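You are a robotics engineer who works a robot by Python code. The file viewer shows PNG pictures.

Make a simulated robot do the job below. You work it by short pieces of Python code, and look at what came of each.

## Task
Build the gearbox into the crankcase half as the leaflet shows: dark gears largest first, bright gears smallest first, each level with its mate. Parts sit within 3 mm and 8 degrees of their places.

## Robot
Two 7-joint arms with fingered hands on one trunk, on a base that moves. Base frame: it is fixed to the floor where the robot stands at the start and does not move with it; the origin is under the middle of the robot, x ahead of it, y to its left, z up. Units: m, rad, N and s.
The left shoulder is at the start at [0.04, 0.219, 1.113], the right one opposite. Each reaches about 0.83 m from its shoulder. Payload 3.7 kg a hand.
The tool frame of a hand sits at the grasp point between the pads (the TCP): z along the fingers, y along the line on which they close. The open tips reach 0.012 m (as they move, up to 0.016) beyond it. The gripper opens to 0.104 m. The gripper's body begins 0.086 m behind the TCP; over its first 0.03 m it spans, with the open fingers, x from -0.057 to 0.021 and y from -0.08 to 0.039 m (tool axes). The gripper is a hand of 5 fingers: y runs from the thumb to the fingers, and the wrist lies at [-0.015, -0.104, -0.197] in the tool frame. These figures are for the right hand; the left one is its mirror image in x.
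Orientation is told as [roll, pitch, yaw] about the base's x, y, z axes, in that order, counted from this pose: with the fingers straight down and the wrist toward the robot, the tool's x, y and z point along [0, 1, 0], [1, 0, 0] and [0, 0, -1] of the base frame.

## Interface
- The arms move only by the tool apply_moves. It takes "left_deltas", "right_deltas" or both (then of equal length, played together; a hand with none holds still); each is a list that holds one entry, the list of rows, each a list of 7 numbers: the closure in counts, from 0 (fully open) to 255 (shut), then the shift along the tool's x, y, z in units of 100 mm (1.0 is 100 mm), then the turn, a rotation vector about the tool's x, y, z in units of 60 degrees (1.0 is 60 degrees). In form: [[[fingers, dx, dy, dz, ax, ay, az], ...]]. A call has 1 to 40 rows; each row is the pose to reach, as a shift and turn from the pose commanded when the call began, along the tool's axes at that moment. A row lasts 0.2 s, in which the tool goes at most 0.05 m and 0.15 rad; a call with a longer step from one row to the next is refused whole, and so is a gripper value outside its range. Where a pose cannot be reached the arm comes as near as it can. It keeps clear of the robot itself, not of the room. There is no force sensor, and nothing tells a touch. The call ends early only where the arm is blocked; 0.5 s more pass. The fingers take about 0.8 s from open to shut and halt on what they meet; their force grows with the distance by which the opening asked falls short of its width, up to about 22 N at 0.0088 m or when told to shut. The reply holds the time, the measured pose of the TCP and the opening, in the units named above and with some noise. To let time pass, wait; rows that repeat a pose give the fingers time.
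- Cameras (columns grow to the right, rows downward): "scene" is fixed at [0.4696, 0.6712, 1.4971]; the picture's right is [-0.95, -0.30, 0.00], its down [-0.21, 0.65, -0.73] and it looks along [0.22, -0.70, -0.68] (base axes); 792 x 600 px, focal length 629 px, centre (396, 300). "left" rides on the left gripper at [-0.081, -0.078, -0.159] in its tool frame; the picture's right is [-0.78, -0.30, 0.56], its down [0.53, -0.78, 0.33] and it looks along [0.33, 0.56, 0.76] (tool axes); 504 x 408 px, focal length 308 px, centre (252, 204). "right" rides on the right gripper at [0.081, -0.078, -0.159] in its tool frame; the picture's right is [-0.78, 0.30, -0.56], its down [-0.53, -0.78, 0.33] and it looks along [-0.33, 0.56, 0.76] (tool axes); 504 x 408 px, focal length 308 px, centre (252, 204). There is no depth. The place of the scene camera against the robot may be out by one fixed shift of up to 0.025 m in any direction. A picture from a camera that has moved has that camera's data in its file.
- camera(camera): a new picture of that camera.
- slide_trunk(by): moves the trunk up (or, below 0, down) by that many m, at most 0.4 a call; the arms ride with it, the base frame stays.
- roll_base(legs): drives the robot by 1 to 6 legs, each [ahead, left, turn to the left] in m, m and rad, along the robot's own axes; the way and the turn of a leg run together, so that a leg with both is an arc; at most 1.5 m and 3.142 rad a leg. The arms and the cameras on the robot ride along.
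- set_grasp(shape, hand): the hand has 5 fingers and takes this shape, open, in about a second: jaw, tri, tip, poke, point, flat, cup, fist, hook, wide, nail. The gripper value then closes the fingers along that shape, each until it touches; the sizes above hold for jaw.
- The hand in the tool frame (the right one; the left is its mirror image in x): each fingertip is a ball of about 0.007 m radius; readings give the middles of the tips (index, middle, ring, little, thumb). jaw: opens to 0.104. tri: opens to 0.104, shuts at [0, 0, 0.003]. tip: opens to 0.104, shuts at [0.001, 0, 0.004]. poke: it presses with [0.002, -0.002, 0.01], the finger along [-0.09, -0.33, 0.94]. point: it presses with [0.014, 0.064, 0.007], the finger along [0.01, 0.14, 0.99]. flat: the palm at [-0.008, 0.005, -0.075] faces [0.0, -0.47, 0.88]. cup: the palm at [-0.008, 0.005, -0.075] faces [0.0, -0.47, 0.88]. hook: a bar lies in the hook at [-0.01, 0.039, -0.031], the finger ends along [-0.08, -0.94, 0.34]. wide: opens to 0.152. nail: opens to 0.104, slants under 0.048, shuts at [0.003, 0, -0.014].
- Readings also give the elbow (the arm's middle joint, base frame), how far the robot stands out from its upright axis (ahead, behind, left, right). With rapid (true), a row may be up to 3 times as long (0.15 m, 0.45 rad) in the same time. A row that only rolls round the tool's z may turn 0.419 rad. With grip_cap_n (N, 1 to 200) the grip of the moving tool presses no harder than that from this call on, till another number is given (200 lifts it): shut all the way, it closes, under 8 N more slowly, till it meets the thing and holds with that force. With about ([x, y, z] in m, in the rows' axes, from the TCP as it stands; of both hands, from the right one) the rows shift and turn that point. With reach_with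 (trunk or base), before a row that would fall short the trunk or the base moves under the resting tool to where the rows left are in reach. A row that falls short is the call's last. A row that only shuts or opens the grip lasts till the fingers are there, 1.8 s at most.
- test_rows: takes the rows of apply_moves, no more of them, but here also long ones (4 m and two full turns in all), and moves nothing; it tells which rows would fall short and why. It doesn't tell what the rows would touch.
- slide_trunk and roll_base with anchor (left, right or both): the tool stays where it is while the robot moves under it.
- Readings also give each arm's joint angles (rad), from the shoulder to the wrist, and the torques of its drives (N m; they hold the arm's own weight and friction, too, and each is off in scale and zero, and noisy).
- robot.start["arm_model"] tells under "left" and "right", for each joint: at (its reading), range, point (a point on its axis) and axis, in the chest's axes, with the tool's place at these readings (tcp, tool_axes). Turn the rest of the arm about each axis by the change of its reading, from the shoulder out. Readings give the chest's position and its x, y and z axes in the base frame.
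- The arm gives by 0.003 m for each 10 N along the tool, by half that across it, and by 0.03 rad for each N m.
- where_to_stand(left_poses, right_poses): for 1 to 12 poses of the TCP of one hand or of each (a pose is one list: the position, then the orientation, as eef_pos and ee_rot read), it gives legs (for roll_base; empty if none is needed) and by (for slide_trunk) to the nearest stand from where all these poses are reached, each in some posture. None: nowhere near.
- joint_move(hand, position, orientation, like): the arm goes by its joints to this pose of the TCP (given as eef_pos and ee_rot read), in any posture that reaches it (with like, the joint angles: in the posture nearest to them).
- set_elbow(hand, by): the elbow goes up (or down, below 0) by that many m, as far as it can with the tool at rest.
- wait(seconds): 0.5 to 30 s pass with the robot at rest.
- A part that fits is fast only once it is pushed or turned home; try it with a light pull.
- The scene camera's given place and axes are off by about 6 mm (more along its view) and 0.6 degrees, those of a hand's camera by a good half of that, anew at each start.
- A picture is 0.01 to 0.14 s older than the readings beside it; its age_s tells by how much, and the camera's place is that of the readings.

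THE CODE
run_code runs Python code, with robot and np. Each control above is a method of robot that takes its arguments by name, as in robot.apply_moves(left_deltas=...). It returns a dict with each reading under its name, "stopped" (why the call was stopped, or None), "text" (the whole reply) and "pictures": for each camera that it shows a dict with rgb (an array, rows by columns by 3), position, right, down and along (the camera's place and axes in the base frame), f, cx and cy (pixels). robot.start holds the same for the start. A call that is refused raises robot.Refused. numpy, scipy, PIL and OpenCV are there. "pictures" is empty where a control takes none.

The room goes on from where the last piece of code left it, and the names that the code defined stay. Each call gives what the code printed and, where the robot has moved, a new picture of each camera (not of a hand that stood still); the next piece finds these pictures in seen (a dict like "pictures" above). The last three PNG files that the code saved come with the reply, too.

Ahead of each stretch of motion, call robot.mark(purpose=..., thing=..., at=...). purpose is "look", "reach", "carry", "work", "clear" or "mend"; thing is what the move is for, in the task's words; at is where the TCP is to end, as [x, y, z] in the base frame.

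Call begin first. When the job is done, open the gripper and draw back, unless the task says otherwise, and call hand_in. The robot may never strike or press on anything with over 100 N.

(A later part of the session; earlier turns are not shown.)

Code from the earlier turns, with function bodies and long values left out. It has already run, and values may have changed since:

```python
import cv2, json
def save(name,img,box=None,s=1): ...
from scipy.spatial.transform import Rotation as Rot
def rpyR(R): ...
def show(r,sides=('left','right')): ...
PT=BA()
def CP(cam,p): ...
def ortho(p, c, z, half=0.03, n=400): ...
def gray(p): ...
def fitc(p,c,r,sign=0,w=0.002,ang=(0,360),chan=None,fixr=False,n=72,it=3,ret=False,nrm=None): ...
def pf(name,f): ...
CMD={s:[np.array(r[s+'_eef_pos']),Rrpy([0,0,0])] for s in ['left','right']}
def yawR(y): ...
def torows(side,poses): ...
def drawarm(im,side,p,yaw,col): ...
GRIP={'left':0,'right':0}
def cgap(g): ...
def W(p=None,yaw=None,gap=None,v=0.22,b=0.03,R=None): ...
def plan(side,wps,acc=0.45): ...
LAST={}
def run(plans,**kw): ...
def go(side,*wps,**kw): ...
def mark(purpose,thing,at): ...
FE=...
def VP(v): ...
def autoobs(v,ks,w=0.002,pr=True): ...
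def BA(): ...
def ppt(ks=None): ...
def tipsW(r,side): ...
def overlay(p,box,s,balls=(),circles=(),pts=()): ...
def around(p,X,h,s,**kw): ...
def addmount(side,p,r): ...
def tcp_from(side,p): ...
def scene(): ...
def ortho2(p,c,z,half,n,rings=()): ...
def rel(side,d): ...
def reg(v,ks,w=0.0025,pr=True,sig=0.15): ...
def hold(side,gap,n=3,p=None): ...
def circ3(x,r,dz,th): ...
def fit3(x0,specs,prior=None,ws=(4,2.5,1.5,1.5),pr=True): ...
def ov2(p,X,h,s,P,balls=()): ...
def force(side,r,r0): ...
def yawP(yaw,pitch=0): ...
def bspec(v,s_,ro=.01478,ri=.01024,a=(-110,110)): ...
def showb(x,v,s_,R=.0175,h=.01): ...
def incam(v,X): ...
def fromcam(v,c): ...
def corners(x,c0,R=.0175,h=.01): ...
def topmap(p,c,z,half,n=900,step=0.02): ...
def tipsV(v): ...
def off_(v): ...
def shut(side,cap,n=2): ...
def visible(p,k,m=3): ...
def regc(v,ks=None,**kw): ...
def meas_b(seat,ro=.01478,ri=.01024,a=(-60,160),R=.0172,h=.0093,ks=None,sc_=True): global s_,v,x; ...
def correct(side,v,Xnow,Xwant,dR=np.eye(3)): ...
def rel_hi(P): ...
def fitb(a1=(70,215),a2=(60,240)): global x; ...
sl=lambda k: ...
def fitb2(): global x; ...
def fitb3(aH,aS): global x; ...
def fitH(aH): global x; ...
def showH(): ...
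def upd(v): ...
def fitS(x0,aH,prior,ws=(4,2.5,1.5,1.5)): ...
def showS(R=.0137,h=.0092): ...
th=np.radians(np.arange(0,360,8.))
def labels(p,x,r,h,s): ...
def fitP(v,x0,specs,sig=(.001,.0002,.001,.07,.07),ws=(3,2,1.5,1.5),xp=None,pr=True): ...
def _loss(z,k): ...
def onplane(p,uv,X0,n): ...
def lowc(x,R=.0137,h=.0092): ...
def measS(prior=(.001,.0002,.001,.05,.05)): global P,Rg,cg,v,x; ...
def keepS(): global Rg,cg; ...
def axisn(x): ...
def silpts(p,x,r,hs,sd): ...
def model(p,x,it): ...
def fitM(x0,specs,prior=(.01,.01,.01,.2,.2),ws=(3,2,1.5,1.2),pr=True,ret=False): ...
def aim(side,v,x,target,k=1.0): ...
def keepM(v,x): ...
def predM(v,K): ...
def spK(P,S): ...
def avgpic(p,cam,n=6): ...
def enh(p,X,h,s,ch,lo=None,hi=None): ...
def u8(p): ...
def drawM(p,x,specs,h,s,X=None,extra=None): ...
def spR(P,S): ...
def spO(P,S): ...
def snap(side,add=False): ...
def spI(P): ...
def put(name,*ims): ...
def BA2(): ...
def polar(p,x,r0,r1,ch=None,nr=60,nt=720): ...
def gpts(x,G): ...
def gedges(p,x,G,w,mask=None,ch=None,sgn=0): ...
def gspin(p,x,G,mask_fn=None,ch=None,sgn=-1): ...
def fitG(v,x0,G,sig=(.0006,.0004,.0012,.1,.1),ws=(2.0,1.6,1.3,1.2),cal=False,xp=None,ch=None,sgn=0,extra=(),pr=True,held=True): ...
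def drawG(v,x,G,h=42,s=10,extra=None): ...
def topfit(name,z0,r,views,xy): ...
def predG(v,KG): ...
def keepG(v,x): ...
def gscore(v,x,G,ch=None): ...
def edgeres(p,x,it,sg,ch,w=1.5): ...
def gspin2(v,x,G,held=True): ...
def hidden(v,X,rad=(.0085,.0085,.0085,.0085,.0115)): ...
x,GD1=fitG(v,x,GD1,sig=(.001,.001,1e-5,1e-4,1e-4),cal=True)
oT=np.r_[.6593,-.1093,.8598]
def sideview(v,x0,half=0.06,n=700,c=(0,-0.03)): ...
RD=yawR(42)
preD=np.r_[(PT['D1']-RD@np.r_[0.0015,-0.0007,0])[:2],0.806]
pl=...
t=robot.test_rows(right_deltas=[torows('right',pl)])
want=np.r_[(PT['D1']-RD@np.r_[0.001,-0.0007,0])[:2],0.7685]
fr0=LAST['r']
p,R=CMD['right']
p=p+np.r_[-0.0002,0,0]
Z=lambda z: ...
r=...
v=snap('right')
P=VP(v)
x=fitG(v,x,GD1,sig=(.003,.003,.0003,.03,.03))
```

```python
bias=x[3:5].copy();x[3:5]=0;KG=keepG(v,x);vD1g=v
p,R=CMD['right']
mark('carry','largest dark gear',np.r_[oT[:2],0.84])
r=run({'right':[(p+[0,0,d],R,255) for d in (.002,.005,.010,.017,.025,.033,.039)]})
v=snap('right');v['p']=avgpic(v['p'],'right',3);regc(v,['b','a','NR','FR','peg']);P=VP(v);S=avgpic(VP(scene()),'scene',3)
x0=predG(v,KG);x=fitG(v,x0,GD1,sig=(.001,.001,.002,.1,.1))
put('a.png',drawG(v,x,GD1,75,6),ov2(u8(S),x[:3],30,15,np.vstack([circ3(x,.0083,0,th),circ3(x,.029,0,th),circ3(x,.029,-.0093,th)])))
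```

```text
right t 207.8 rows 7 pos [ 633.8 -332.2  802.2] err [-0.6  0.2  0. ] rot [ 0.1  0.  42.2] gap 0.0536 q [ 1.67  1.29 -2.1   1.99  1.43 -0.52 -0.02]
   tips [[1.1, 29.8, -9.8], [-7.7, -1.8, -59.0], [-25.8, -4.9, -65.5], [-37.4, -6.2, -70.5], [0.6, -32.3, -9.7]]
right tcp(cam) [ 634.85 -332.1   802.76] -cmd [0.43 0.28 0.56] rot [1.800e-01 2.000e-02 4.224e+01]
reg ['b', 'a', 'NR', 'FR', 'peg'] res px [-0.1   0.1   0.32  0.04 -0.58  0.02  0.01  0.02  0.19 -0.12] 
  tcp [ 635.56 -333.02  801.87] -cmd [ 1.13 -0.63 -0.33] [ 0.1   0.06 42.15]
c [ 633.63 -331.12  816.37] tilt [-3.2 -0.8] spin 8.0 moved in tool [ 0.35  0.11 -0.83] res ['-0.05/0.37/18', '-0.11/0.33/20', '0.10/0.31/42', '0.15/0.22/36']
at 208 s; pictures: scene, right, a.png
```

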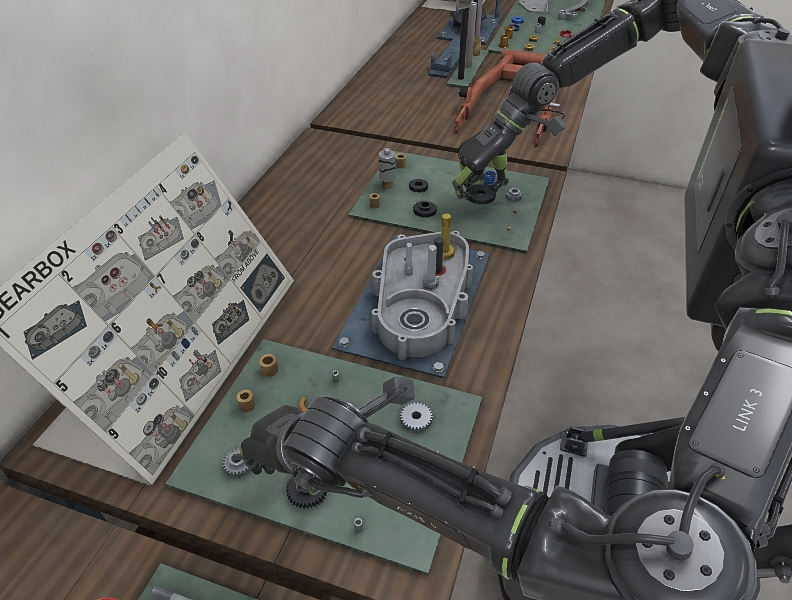

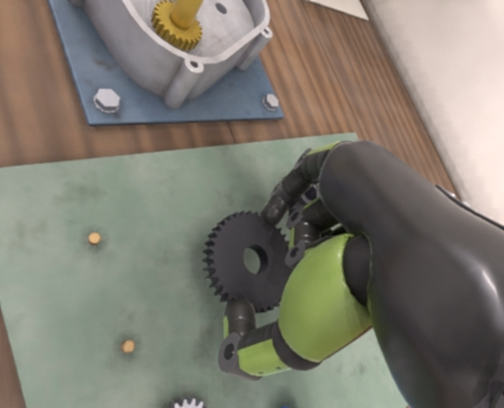

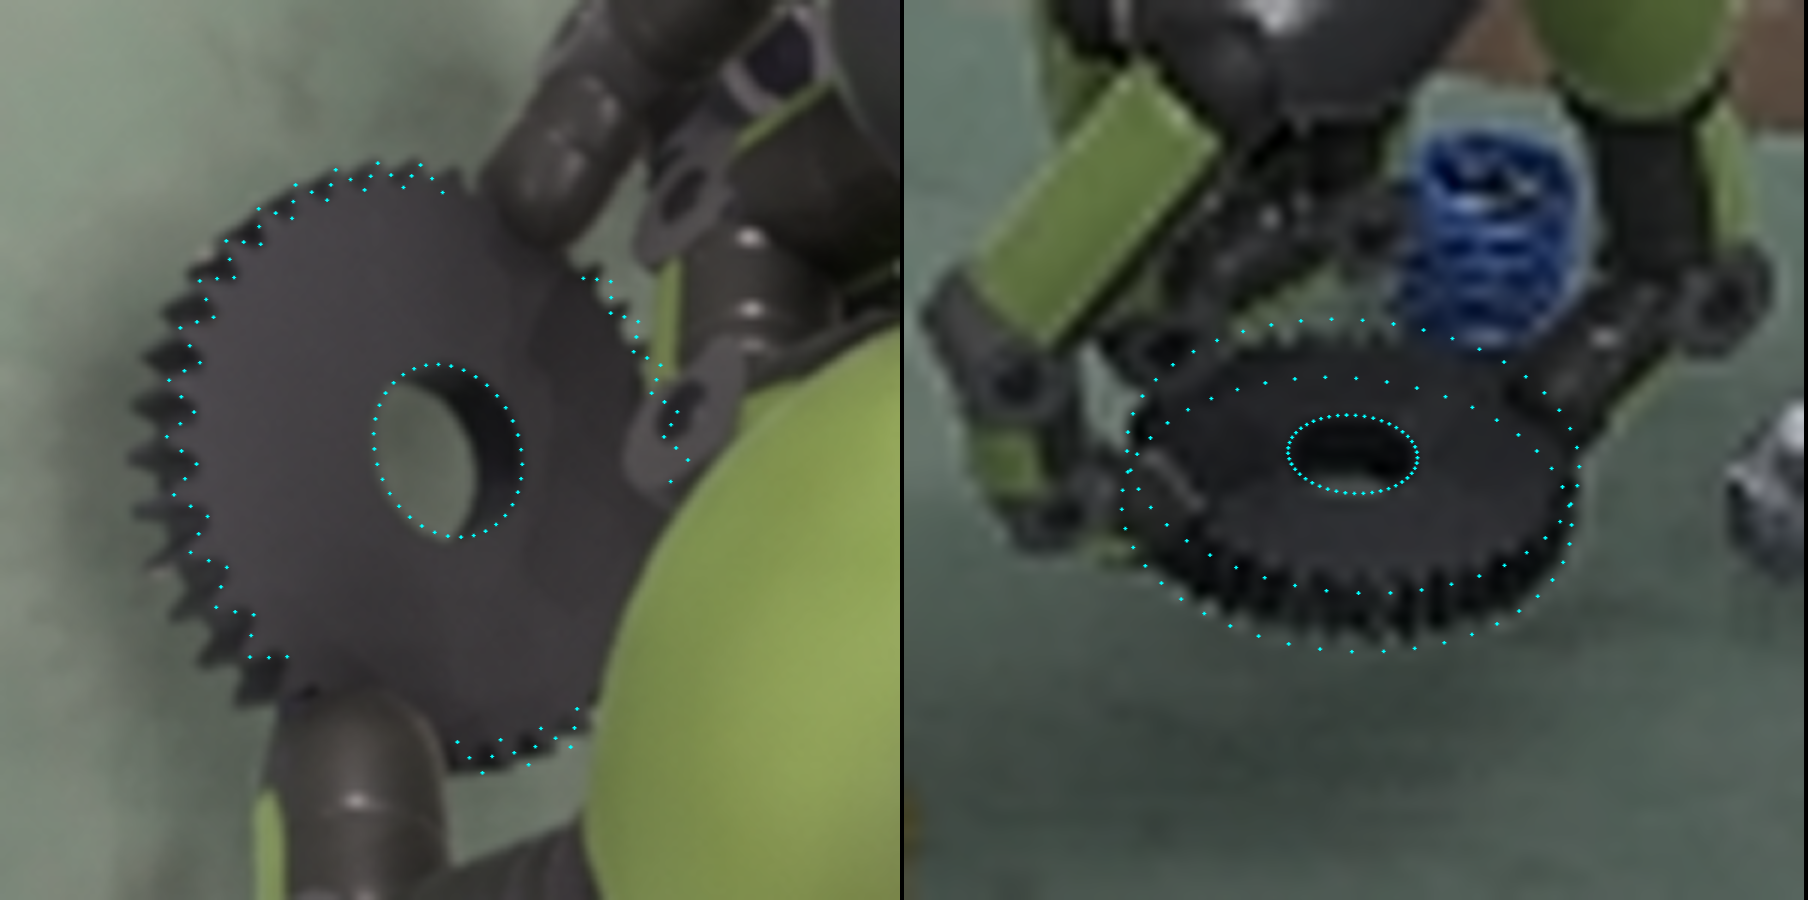

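```python
def gentle(side,wps,acc=0.2): return plan(side,wps,acc=acc)
x=predG(v,KG);gt=v['R2'].T@(x[:3]-v['t2']);R5=yawR(55)
tg=oT+np.r_[0,0,0.0093+0.019]-R5@gt-np.r_[0.001,0,0]
pl=gentle('right',[W((0.640,-0.30,0.886),yaw=45,v=0.08,b=0.04),W(tg+np.r_[-0.001,-0.008,0.011],R=R5,v=0.1,b=0.008),W(tg,v=0.05)])
t=robot.test_rows(right_deltas=[torows('right',pl)]);print(t['text'][:30],len(pl));assert 'every row is in reach' in t['text']
r=run({'right':pl});free=r
v=snap('right');v['p']=avgpic(v['p'],'right',3);regc(v,['dfar','dnear','f','crank','c','e','d']);P=VP(v);S=avgpic(VP(scene()),'scene',3)
x0=predG(v,KG);print('pred off',((x0[:3]-oT)*1000).round(2));x=fitG(v,x0,GD1,sig=(.001,.001,.002,.1,.1))
put('a.png',drawG(v,x0,GD1,75,6,extra=circ3(np.r_[oT,0,0],.007,0,th)),ov2(u8(S),x0[:3]-[0,0,.015],35,13,np.vstack([circ3(x0,.0083,0,th),circ3(x0,.029,0,th),circ3(x0,.029,-.0093,th),circ3(np.r_[oT,0,0],.007,0,th)])))
```

```text
every row is in reach
right fi 17
right t 211.6 rows 17 pos [ 659.9 -109.8  873.9] err [-0.5  0.6 -0.5] rot [ 0.1 -0.1 54.8] gap 0.0537 q [ 1.77  0.69 -1.96  1.96  1.34 -0.66  0.45]
   tips [[1.1, 29.8, -9.8], [-7.7, -1.8, -59.0], [-25.8, -4.9, -65.5], [-37.4, -6.2, -70.5], [0.6, -32.3, -9.7]]
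right tcp(cam) [ 662.22 -110.81  874.37] -cmd [ 1.82 -0.38 -0.07] rot [ 0.15 -0.09 54.76]
reg ['dfar', 'dnear', 'f', 'crank', 'c', 'e', 'd'] res px [ 0.03  0.21  0.17 -0.06 -0.05 -0.09  0.05  0.   -0.07  0.01 -0.32 -0.07
  0.07  0.03] 
  tcp [ 661.69 -110.57  874.26] -cmd [ 1.28 -0.14 -0.18] [ 0.23 -0.06 54.83]
pred off [ 0.33 -0.18 28.14]
c [ 659.8  -109.14  887.43] tilt [-1.8 -4.5] spin 20.2 moved in tool [0.05 0.38 0.51] res ['-0.06/0.89/21', '0.31/0.83/20', '-0.00/0.54/43', '0.03/0.22/36']
at 212 s; pictures: scene, right, a.png
```

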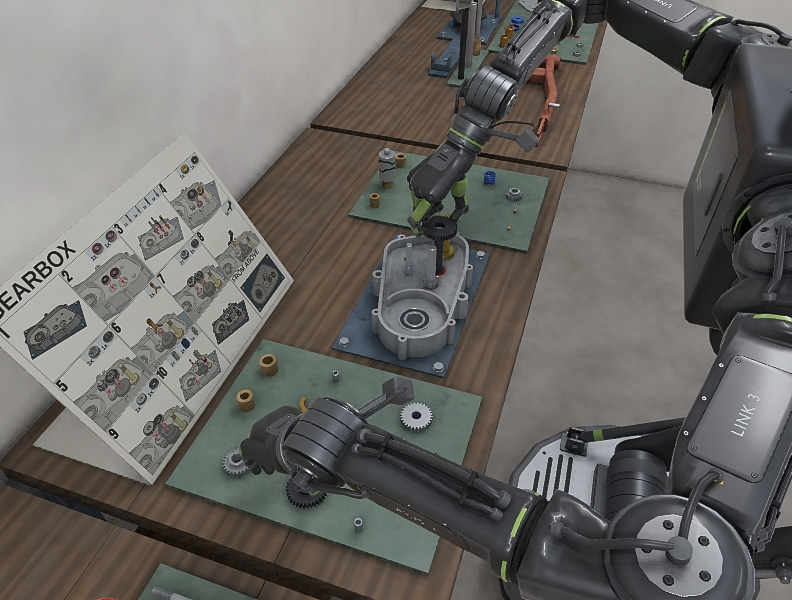

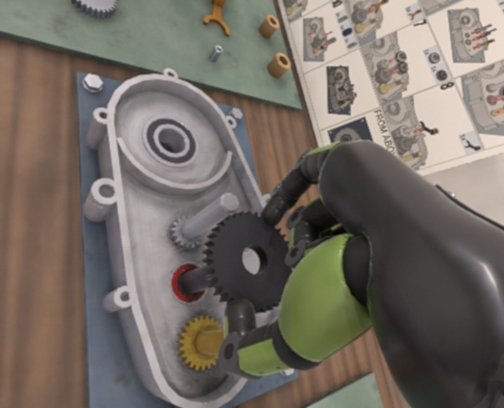

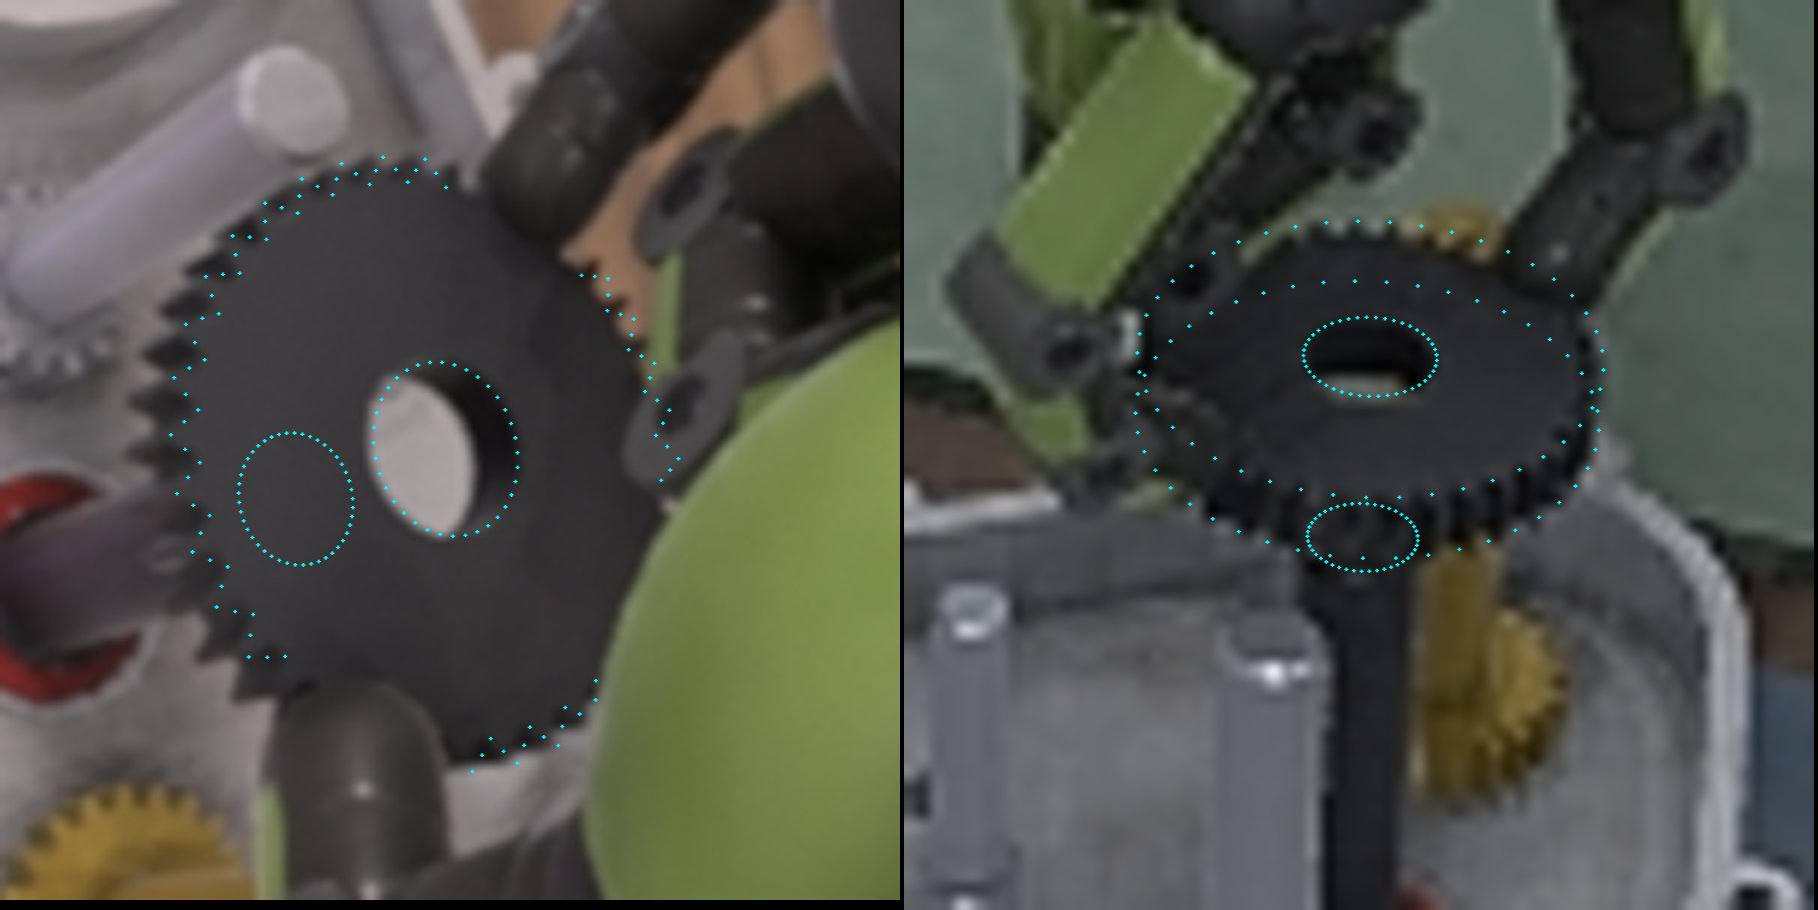

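```python
p,R=correct('right',v,x0[:3],oT+np.r_[0,0,0.0093+0.0015])
r=go('right',W(p,R=R,v=0.04));free=r
v=snap('right');v['p']=avgpic(v['p'],'right',5);regc(v,['dfar','dnear','f','crank','c','e','d']);P=VP(v);S=avgpic(VP(scene()),'scene',3)
x0=predG(v,KG);print('pred off',((x0[:3]-oT)*1000).round(2))
def bright(p,g=0.6): q=dict(p);q['rgb']=(255*(np.clip(p['rgb'],0,255)/255.)**g).astype(np.uint8);return q
put('a.png',ov2(bright(P),x0[:3],22,20,np.vstack([circ3(x0,.0083,0,th),circ3(x0,.0083,-.0092,th),circ3(np.r_[oT-[0,0,.001],0,0],.008,0,th)])),around(bright(P),x0[:3],22,20))
put('b.png',ov2(bright(S),x0[:3]-[0,0,.01],28,16,np.vstack([circ3(x0,.0083,0,th),circ3(x0,.029,0,th),circ3(x0,.029,-.0093,th)])),around(bright(S),x0[:3]-[0,0,.01],28,16))
```

```text
right t 212.6 rows 3 pos [ 658.4 -109.9  859.1] err [-1.7  0.3  2. ] rot [ 0.1 -0.2 54.9] gap 0.0537 q [ 1.73  0.68 -1.97  1.96  1.28 -0.64  0.48]
   tips [[1.1, 29.8, -9.8], [-7.7, -1.8, -59.0], [-25.8, -4.9, -65.5], [-37.4, -6.2, -70.5], [0.6, -32.3, -9.7]]
right tcp(cam) [ 661.03 -109.83  857.32] -cmd [0.96 0.42 0.23] rot [ 0.18 -0.09 54.83]
reg ['dfar', 'dnear', 'f', 'crank', 'c', 'e', 'd'] res px [ 1.66  1.67  0.09 -0.07 -0.1  -0.09 -0.1  -0.   -0.02 -0.11 -0.1   0.
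 -0.05  0.01] 
  tcp [ 660.57 -109.82  858.36] -cmd [0.49 0.43 1.27] [ 0.13 -0.08 54.79]
pred off [-0.83  0.59 12.24]
at 213 s; pictures: scene, right, a.png, b.png
```

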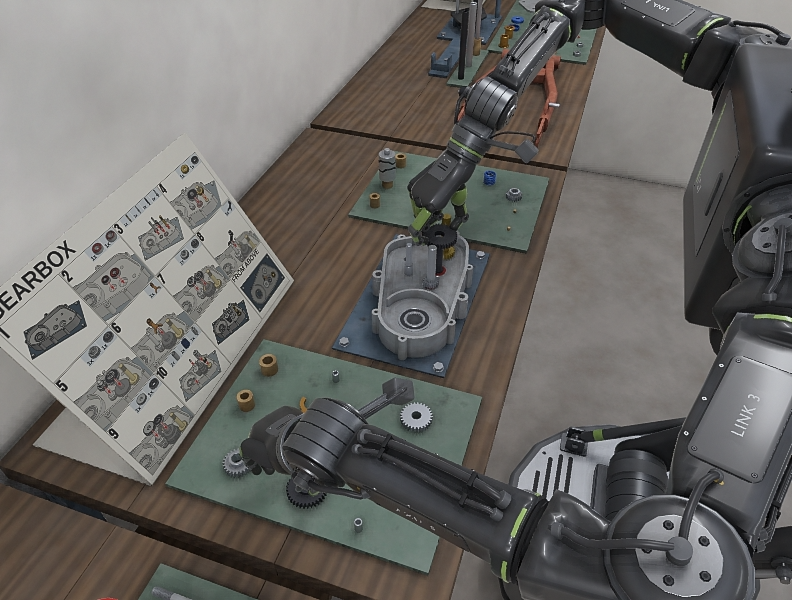

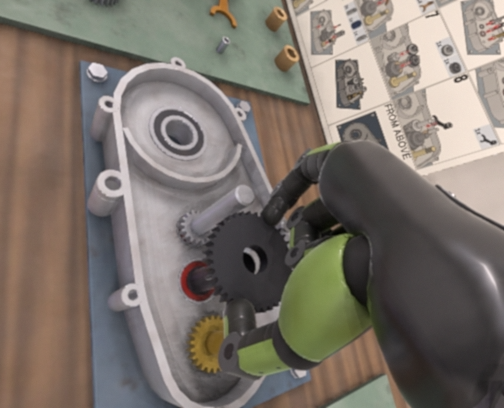

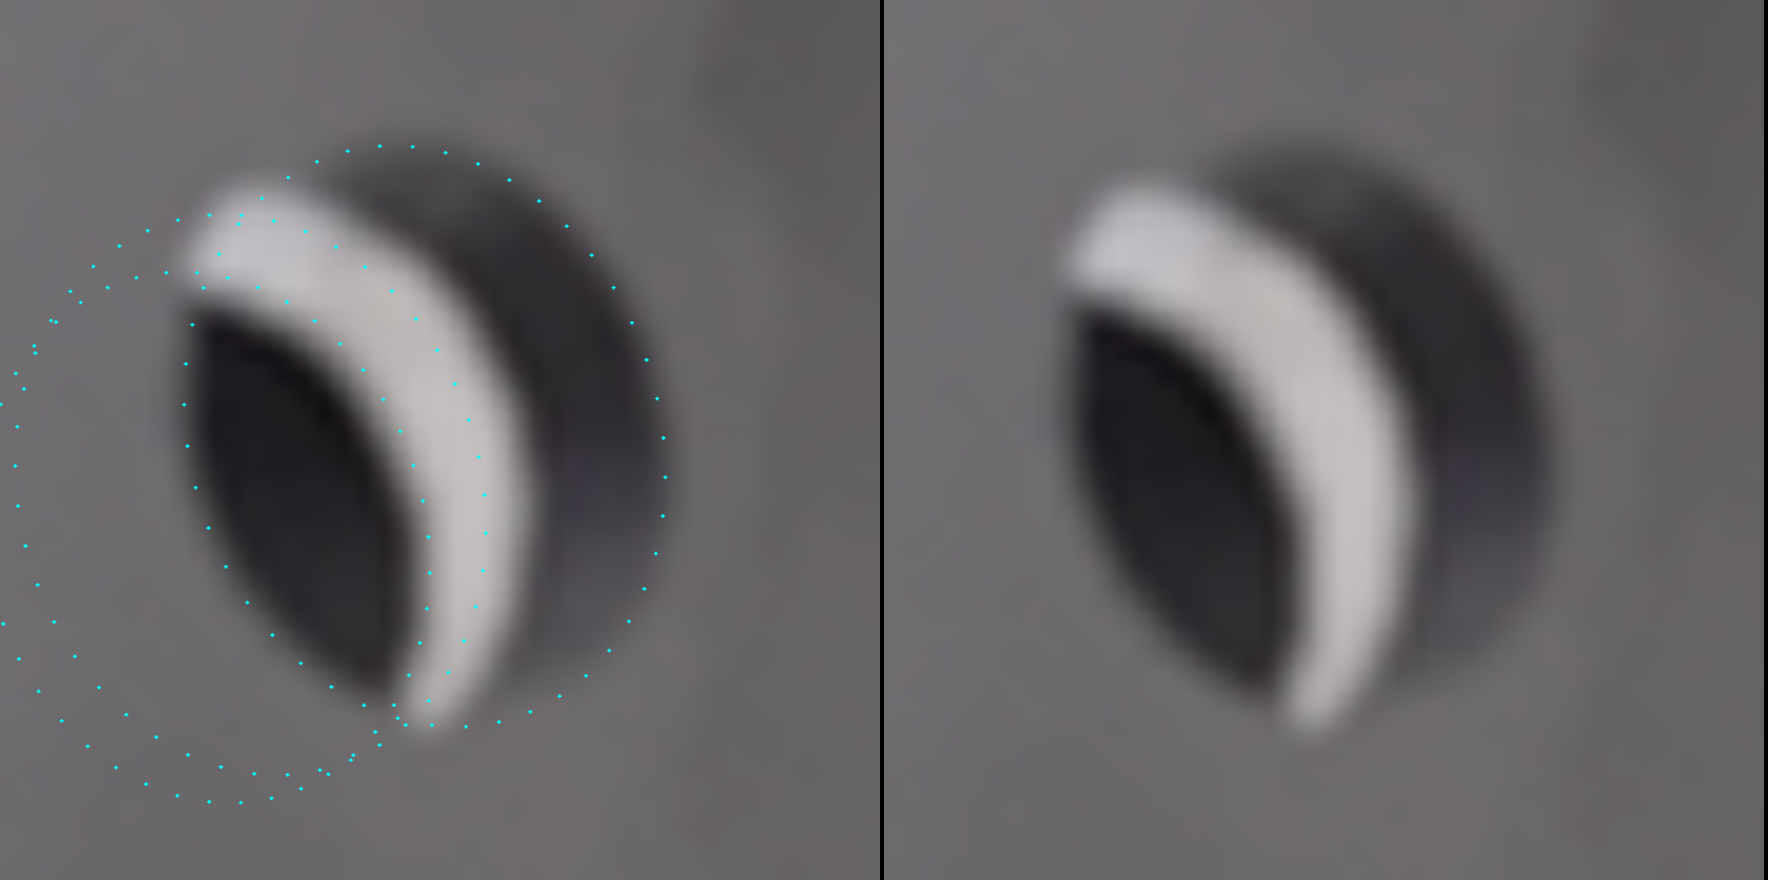

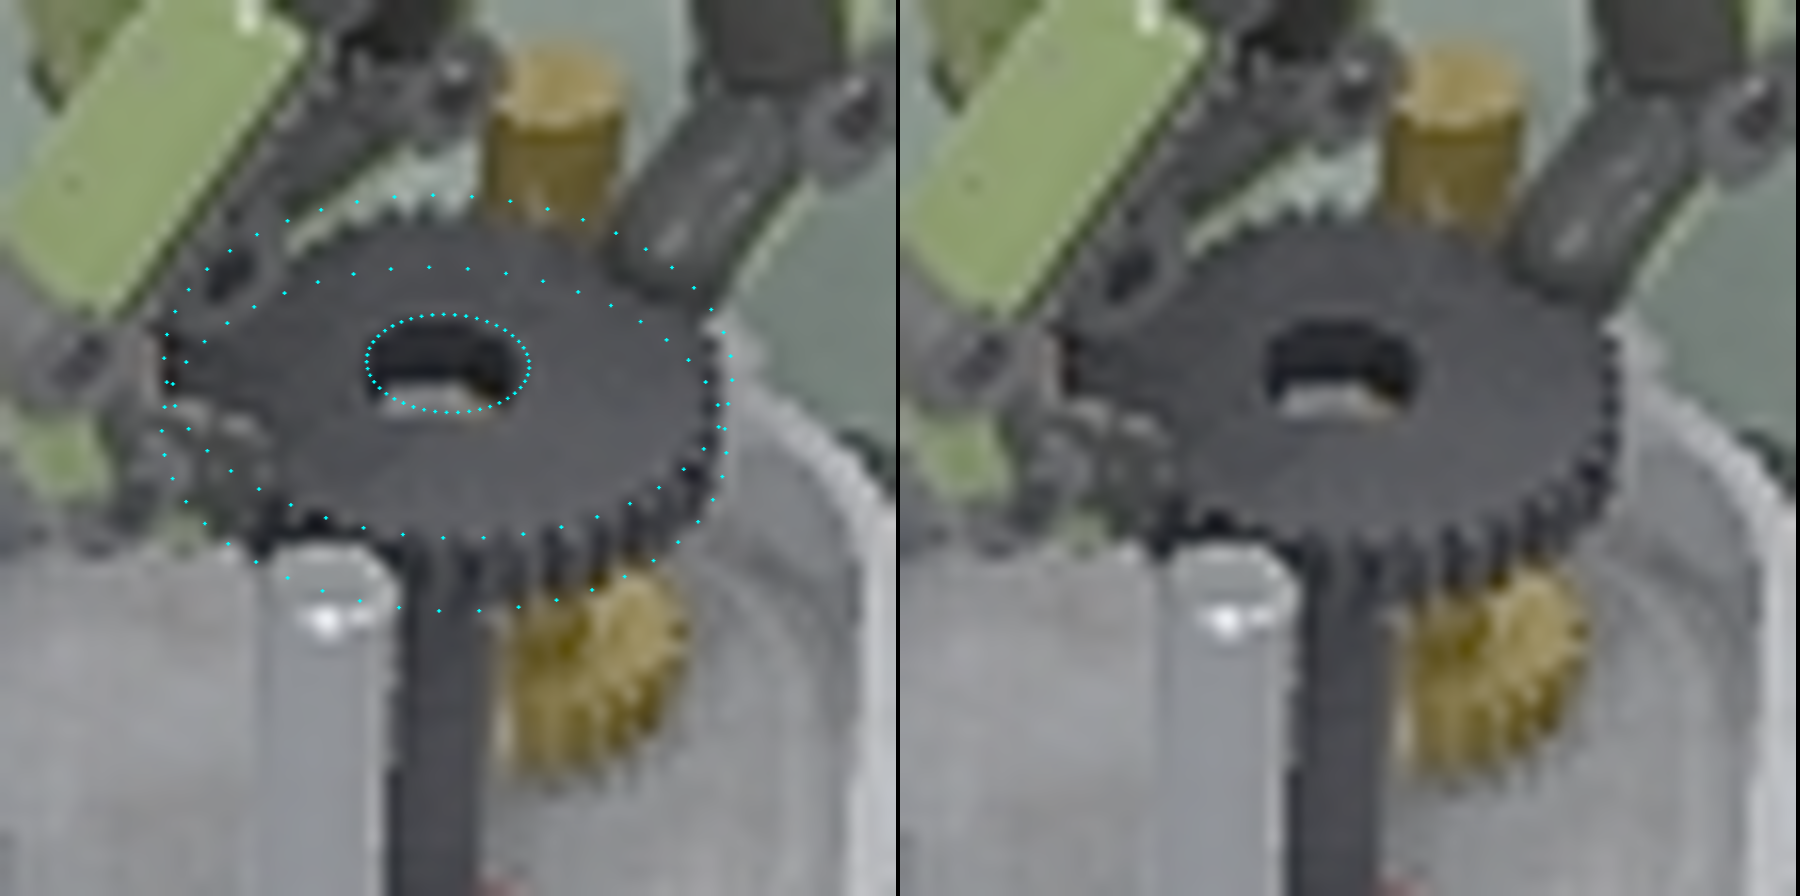

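```python
xe=x0.copy();xe[0]+=0.0003;xe[3:5]=np.radians([-0.5,-2.0]);KG=keepG(v,xe)
bc=xe[:3]-0.009*axisn(xe)
p1,R=correct('right',v,bc,oT+np.r_[0,0,0.002],Rot.from_rotvec(-np.r_[xe[3],xe[4],0]).as_matrix())
r=run({'right':[(p1-[0,0,d],R,255) for d in (0,.001,.003,.0055,.008)]});print('F',force('right',r,free).round(1))
RF5=['dnear','f','crank','c','e','d']
v=snap('right');v['p']=avgpic(v['p'],'right',3);regc(v,RF5);P=VP(v);S=VP(scene())
x0=predG(v,KG);print('pred off',((x0[:3]-oT)*1000).round(2))
put('a.png',ov2(bright(P),x0[:3],60,7,np.vstack([circ3(x0,.0083,0,th),circ3(np.r_[oT-[0,0,.001],0,0],.008,0,th),circ3(x0,.029,0,th)])),around(bright(S),x0[:3]-[0,0,.01],28,15))
```

```text
right t 214.0 rows 5 pos [ 661.  -110.6  848.2] err [0.9 0.1 0.4] rot [ 1.9  0.8 54.9] gap 0.0537 q [ 1.71  0.68 -1.97  1.92  1.35 -0.63  0.41]
   tips [[1.1, 29.8, -9.8], [-7.7, -1.8, -59.0], [-25.8, -4.9, -65.5], [-37.4, -6.2, -70.5], [0.6, -32.3, -9.7]]
F [ 0.5  0.3 -0.3]
right tcp(cam) [ 661.97 -111.49  848.58] -cmd [ 1.84 -0.77  0.79] rot [ 2.06  0.76 54.91]
reg ['dnear', 'f', 'crank', 'c', 'e', 'd'] res px [ 0.06 -0.13 -0.12 -0.14 -0.03  0.05 -0.02  0.05  0.21  0.14 -0.09  0.  ] 
  tcp [ 661.61 -111.09  848.32] -cmd [ 1.49 -0.37  0.53] [ 2.11  0.8  54.87]
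pred off [ 1.02 -0.76  2.27]
at 215 s; pictures: scene, right, a.png
```

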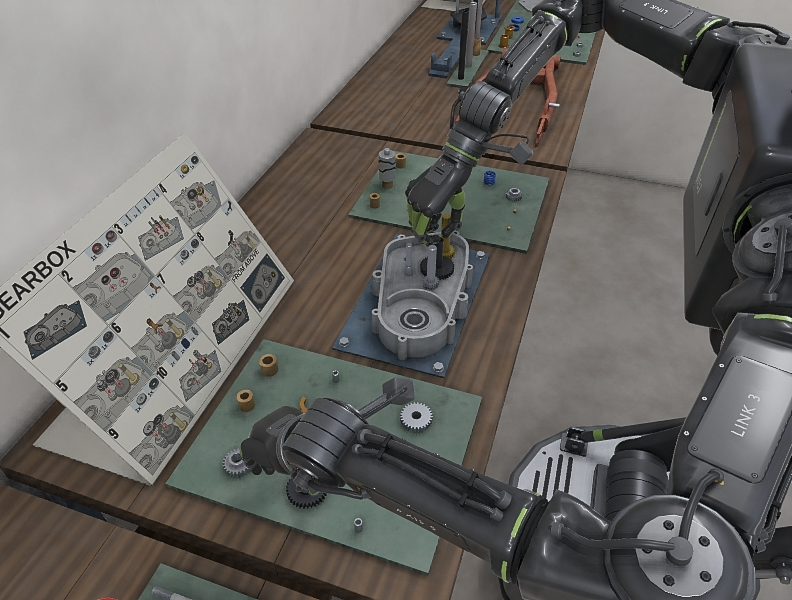

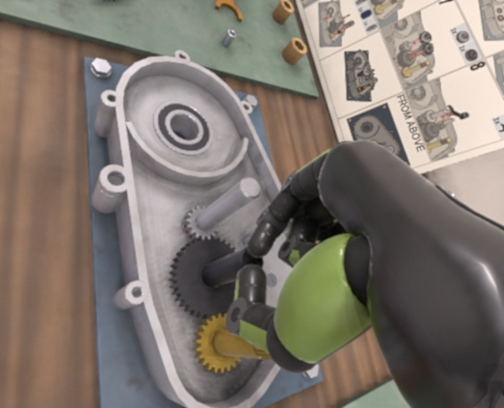

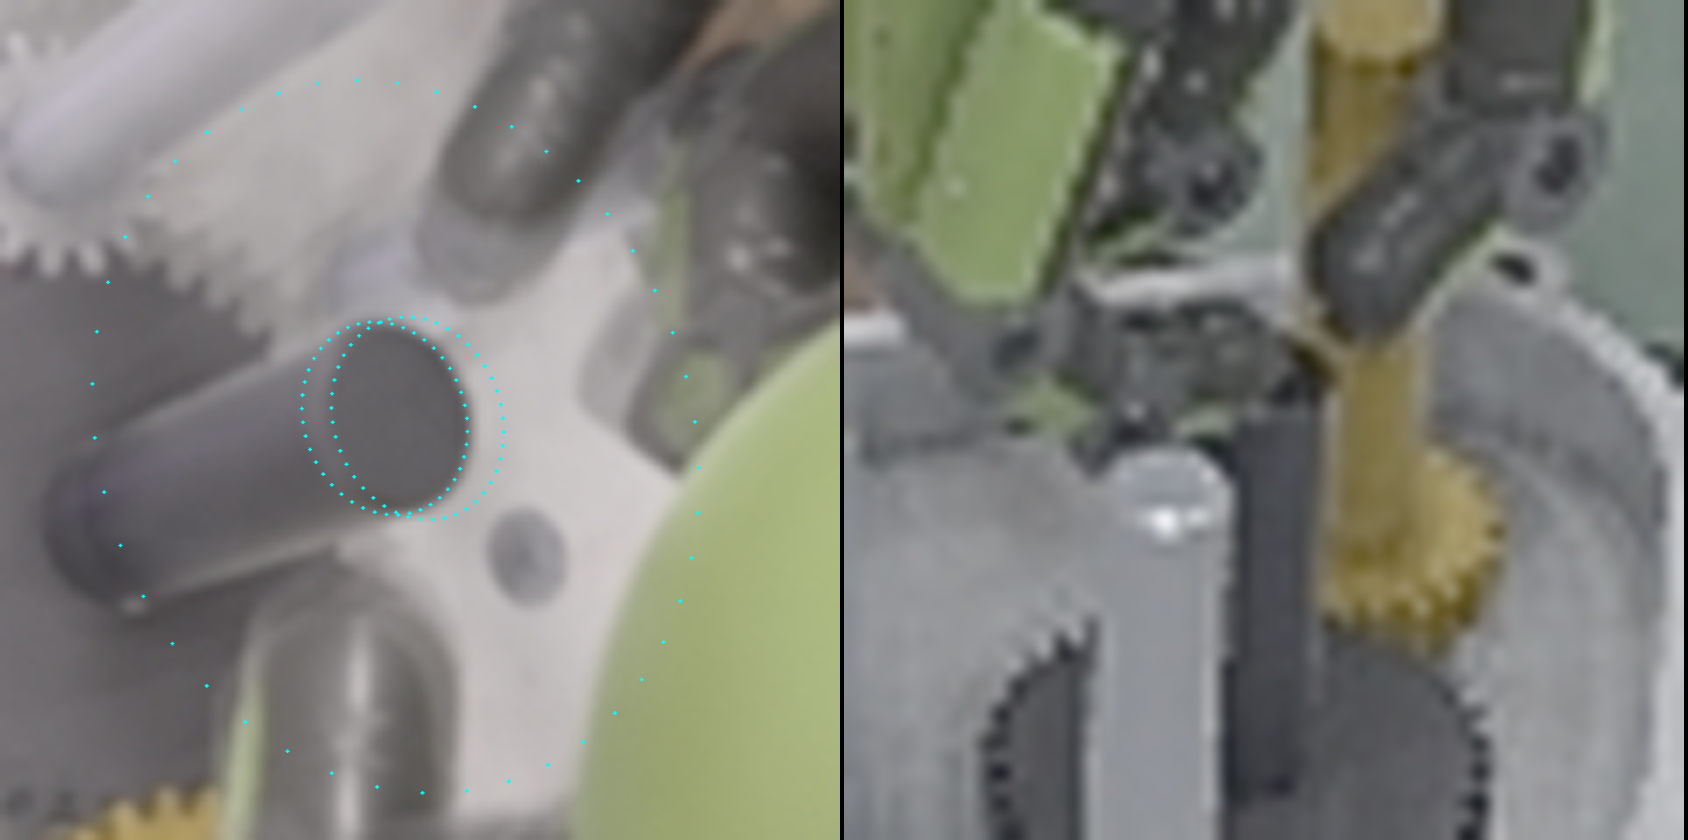

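```python
print(FE); ppt()
```

```text
{'sin': (0.014, 1, None), 'sout': (0.0175, 1, None), 'rod': (0.0048, 1, None), 'drum': (0.0058, 1, None), 'kick': (0.0066, 1, None), 'dnear': (0.005, 1, None), 'dfar': (0.005, 1, None), 'b_small': (0.0112, -1, [1, -0.5, -0.5]), 'b_big': (0.0145, -1, [1, -0.5, -0.5]), 'B4': (0.0067, 1, None), 'Y': (0.0078, 1, None), 'D1': (0.008, 0, None), 'D4': (0.008, 1, None), 'D3': (0.008, 1, None), 'D2': (0.008, 1, None), 'B3': (0.0067, 1, None), 'B2': (0.0067, 1, None), 'a': (0.003, 1, None), 'b': (0.003, 1, None), 'c': (0.003, 1, None), 'd': (0.003, 1, None), 'e': (0.003, 1, None), 'f': (0.003, 1, None), 'crank': (0.0229, 1, None), 'ofork': (0.0048, 1, None), 'dfork': (0.0048, 1, None), 'binR': (0.01125, -1, [1, -0.5, -0.5]), 'boutR': (0.01455, -1, [1, -0.5, -0.5]), 'NR': (0.0074, -1, None), 'FR': (0.0074, -1, None), 'peg': (0.0035, -1, [1, 0, -1])}
rod [704.6 -86.2 793.7]; drum [ 717.9 -120.5  793.7]; kick [ 659.1 -154.3  793.6]; sout [ 660.  -109.3  793.5]; sin [660.9 -69.4 793.7]; dfar [746.2 -48.9 811.3]; dnear [600.4 -38.  811.1]; a [ 739.2 -157.3  811.3]; b [ 649.9 -197.5  811.4]; c [ 605.7 -112.3  811.3]; d [602.4  24.  811.4]; e [663.5  79.1 811.4]; f [720.   37.7 811.4]; crank [662.6  18.9 794.8]; FL [759.8  78.8 775. ]; NL [604.8  83.6 774.9]; NR [ 600.9 -198.1  774.9]; b_small [ 798.6 -298.2  780.8]; b_big [ 702.4 -386.6  780.3]; D1 [ 634.2 -332.3  780.3]; D3 [ 735.7 -300.   787.1]; rodtop [ 837.  -288.1  856.2]; drumtop [ 835.5 -363.2  856.1]; kicktop [ 833.3 -447.6  877.3]; spring [ 635.6 -438.   793.2]; peg [ 566.4 -287.5  778. ]; dow1 [742.8 155.  789. ]; mR1 [ 877.3 -244.2  771.1]; mR2 [ 522.9 -236.8  771. ]; B4 [609.6 185.7 780.4]; Y [689.1 225.2 780.4]; ofork [768.2 255.6 787.3]; B3 [812.4 326.8 787.1]; outtop [845.6 167.  860.6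]; mL2 [530.3 118.6 771. ]; mL1 [884.3 111.4 771.1]; FR [ 754.1 -201.1  775. ]; D4 [ 771.7 -377.1  780.4]; B2 [ 576.5 -401.3  787.1]; intop [846.7 237.3 874.2]; D2 [710.7 333.4 787. ]; dfork [603.3 269.9 786.2]; binR [661.  -69.  792.8]; boutR [ 660.1 -109.2  792.8]; rodT [704.5 -86.  856.2]; kT [ 658.8 -154.7  875.4]; oT [ 659.3 -109.3  859.8]; iT [659.9 -69.3 873.6]
at 215 s; pictures: none, as the robot has not moved
```

```python
from PIL import Image
v=snap('right'); s=scene()
Image.fromarray(cv2.resize(v['p']['rgb'],None,fx=2,fy=2,interpolation=cv2.INTER_CUBIC)).save('a.png')
Image.fromarray(s['p']['rgb']).save('b.png')
show(LAST['r'])
print(CMD['right'][0],CMD['left'][0],GRIP)
```

```text
right tcp(cam) [ 660.23 -111.55  848.08] -cmd [ 0.11 -0.83  0.29] rot [ 2.09  0.81 54.87]
t 214.0 stopped None
left [0.7123 0.3337 0.8123] [ -0.17  -0.17 -31.8 ] gap 0.0398 jaw q [ 0.95  1.26 -1.11  1.56  1.63 -0.82 -0.4 ]
   tips [[-6.3, 27.3, 4.2], [10.5, 27.5, 4.1], [26.8, 27.2, -0.3], [41.8, 28.7, -12.3], [0.3, -28.2, 3.8]]
right [ 0.661  -0.1106  0.8482] [ 1.89  0.8  54.89] gap 0.0537 nail q [ 1.71  0.68 -1.97  1.92  1.35 -0.63  0.41]
   tips [[1.1, 29.8, -9.8], [-7.7, -1.8, -59.0], [-25.8, -4.9, -65.5], [-37.4, -6.2, -70.5], [0.6, -32.3, -9.7]]
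[ 0.66012696 -0.11072316  0.84779247] [0.71335052 0.33281603 0.812     ] {'left': np.float64(156.92307692307693), 'right': 255}
at 215 s; pictures: a.png, b.png
```

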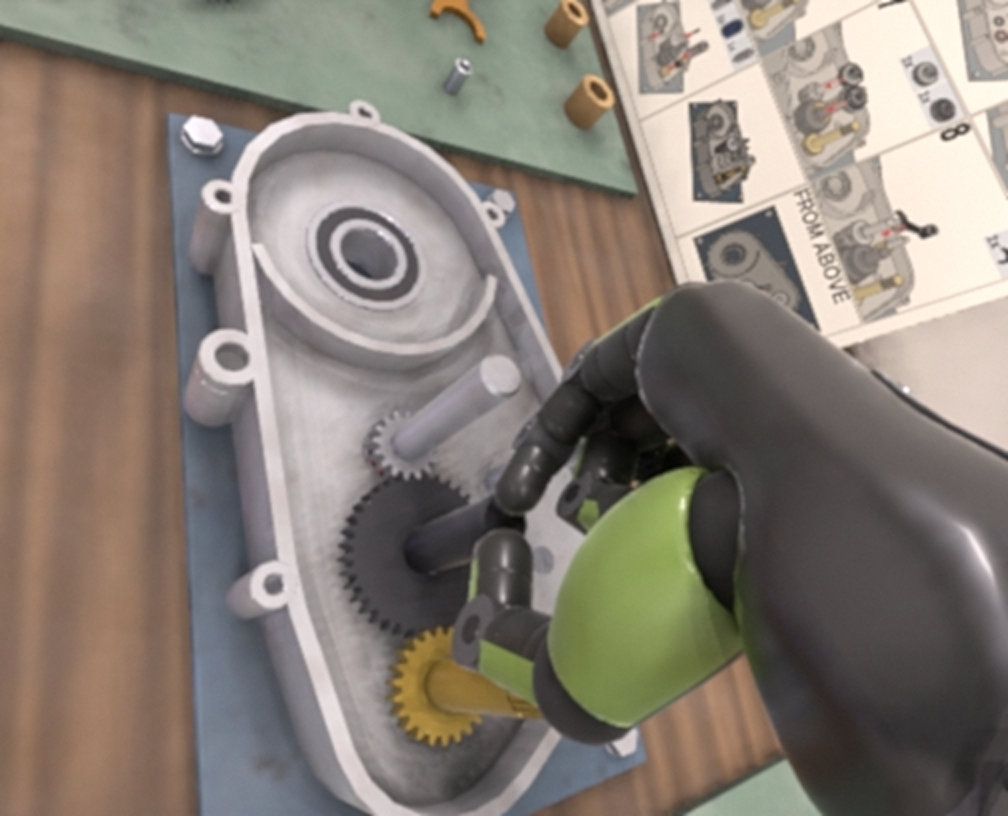

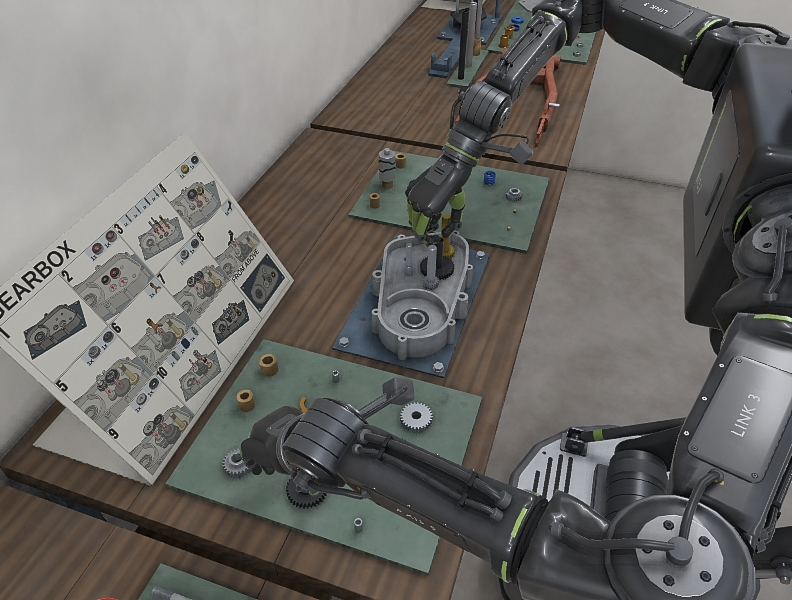

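```python
p0=CMD['right'][0].copy()
print(np.degrees(rpyR(CMD['right'][1])))
hovB2=np.r_[PT['B2'][:2]+np.r_[0.001,0.0],0.800]
mark('clear','largest dark gear',p0+[0,0,0.04])
rows=[(p0,CMD['right'][1],cgap(0.032))]
g0=GRIP['right'];GRIP['right']=cgap(0.032)
pl=plan('right',[W(p0+[0,0,0.05],v=0.15,b=0.02),W(np.r_[0.60,-0.33,0.895],yaw=55,v=0.25,b=0.06),W(hovB2+[0,0,0.03],v=0.2,b=0.025),W(hovB2,gap=0.032,v=0.1)])
GRIP['right']=g0
print(len(pl))
t=robot.test_rows(right_deltas=[torows('right',rows+pl)]);print(t['text'][:600])
```

```text
[ 1.92519863  0.73743807 55.01239069]
11
every row is in reach
right fingertips at the last pose, as now bent (base frame): [[0.577, -0.394, 0.814], [0.582, -0.408, 0.848], [0.594, -0.421, 0.855], [0.602, -0.428, 0.861], [0.567, -0.412, 0.815]]
at 215 s; pictures: scene
```

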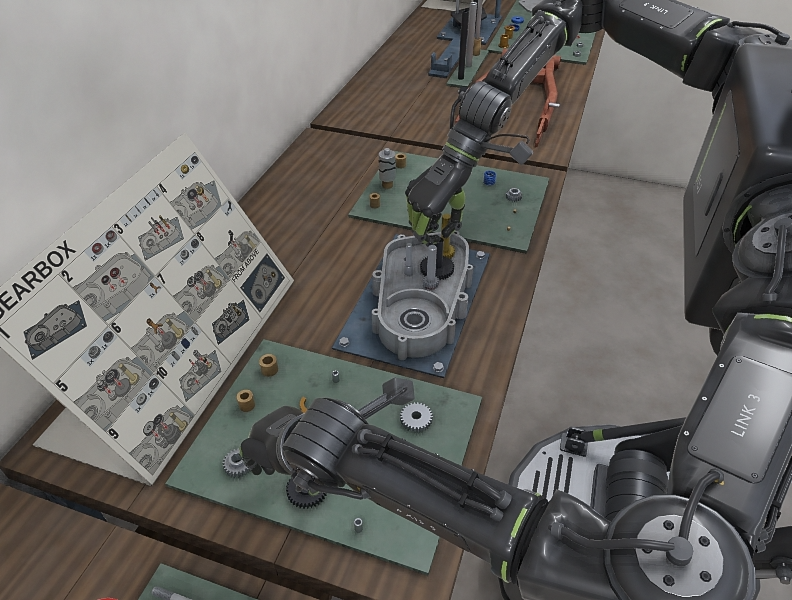

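```python
mark('clear','largest dark gear',p0+[0,0,0.04])
GRIP['right']=cgap(0.032)
pl=plan('right',[W(p0+[0,0,0.04],v=0.15)])
r=run({'right':[(p0,CMD['right'][1],cgap(0.032))]+pl})
vD1done=snap('right')
mark('reach','smallest bright gear',hovB2)
r=go('right',W(np.r_[0.60,-0.33,0.895],yaw=55,v=0.25,b=0.08),W(hovB2+[0,0,0.03],v=0.2,b=0.025),W(hovB2,gap=0.032,v=0.1))
vB2=snap('right');vB2['p']=avgpic(vB2['p'],'right')
save('a.png',vD1done['p']['rgb'],None,2)
save('b.png',u8(vB2['p'])['rgb'],None,2)
```

```text
right t 217.2 rows 4 pos [ 660.6 -108.7  886.6] err [ 0.5  2.  -1.2] rot [ 2.2  0.8 54.8] gap 0.0324 q [ 1.79  0.68 -1.94  1.94  1.46 -0.68  0.38]
   tips [[2.0, 22.8, -12.7], [-8.4, -2.8, -48.0], [-24.8, -7.1, -55.7], [-36.4, -7.9, -61.1], [1.9, -23.2, -14.6]]
right tcp(cam) [ 662.   -108.59  887.23] -cmd [ 1.88  2.13 -0.56] rot [ 2.06  0.81 54.93]
right t 219.6 rows 10 pos [ 577.7 -398.8  801.3] err [0.2 2.5 1.3] rot [ 0.1  0.2 55.2] gap 0.0324 q [ 1.6   1.53 -2.02  1.94  1.92 -0.66 -0.84]
   tips [[2.0, 22.8, -12.7], [-8.4, -2.8, -48.0], [-24.8, -7.1, -55.7], [-36.4, -7.9, -61.1], [1.9, -23.2, -14.6]]
right tcp(cam) [ 577.91 -400.85  800.48] -cmd [0.4  0.42 0.48] rot [ 0.12  0.07 55.16]
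at 220 s; pictures: scene, right, a.png, b.png
```

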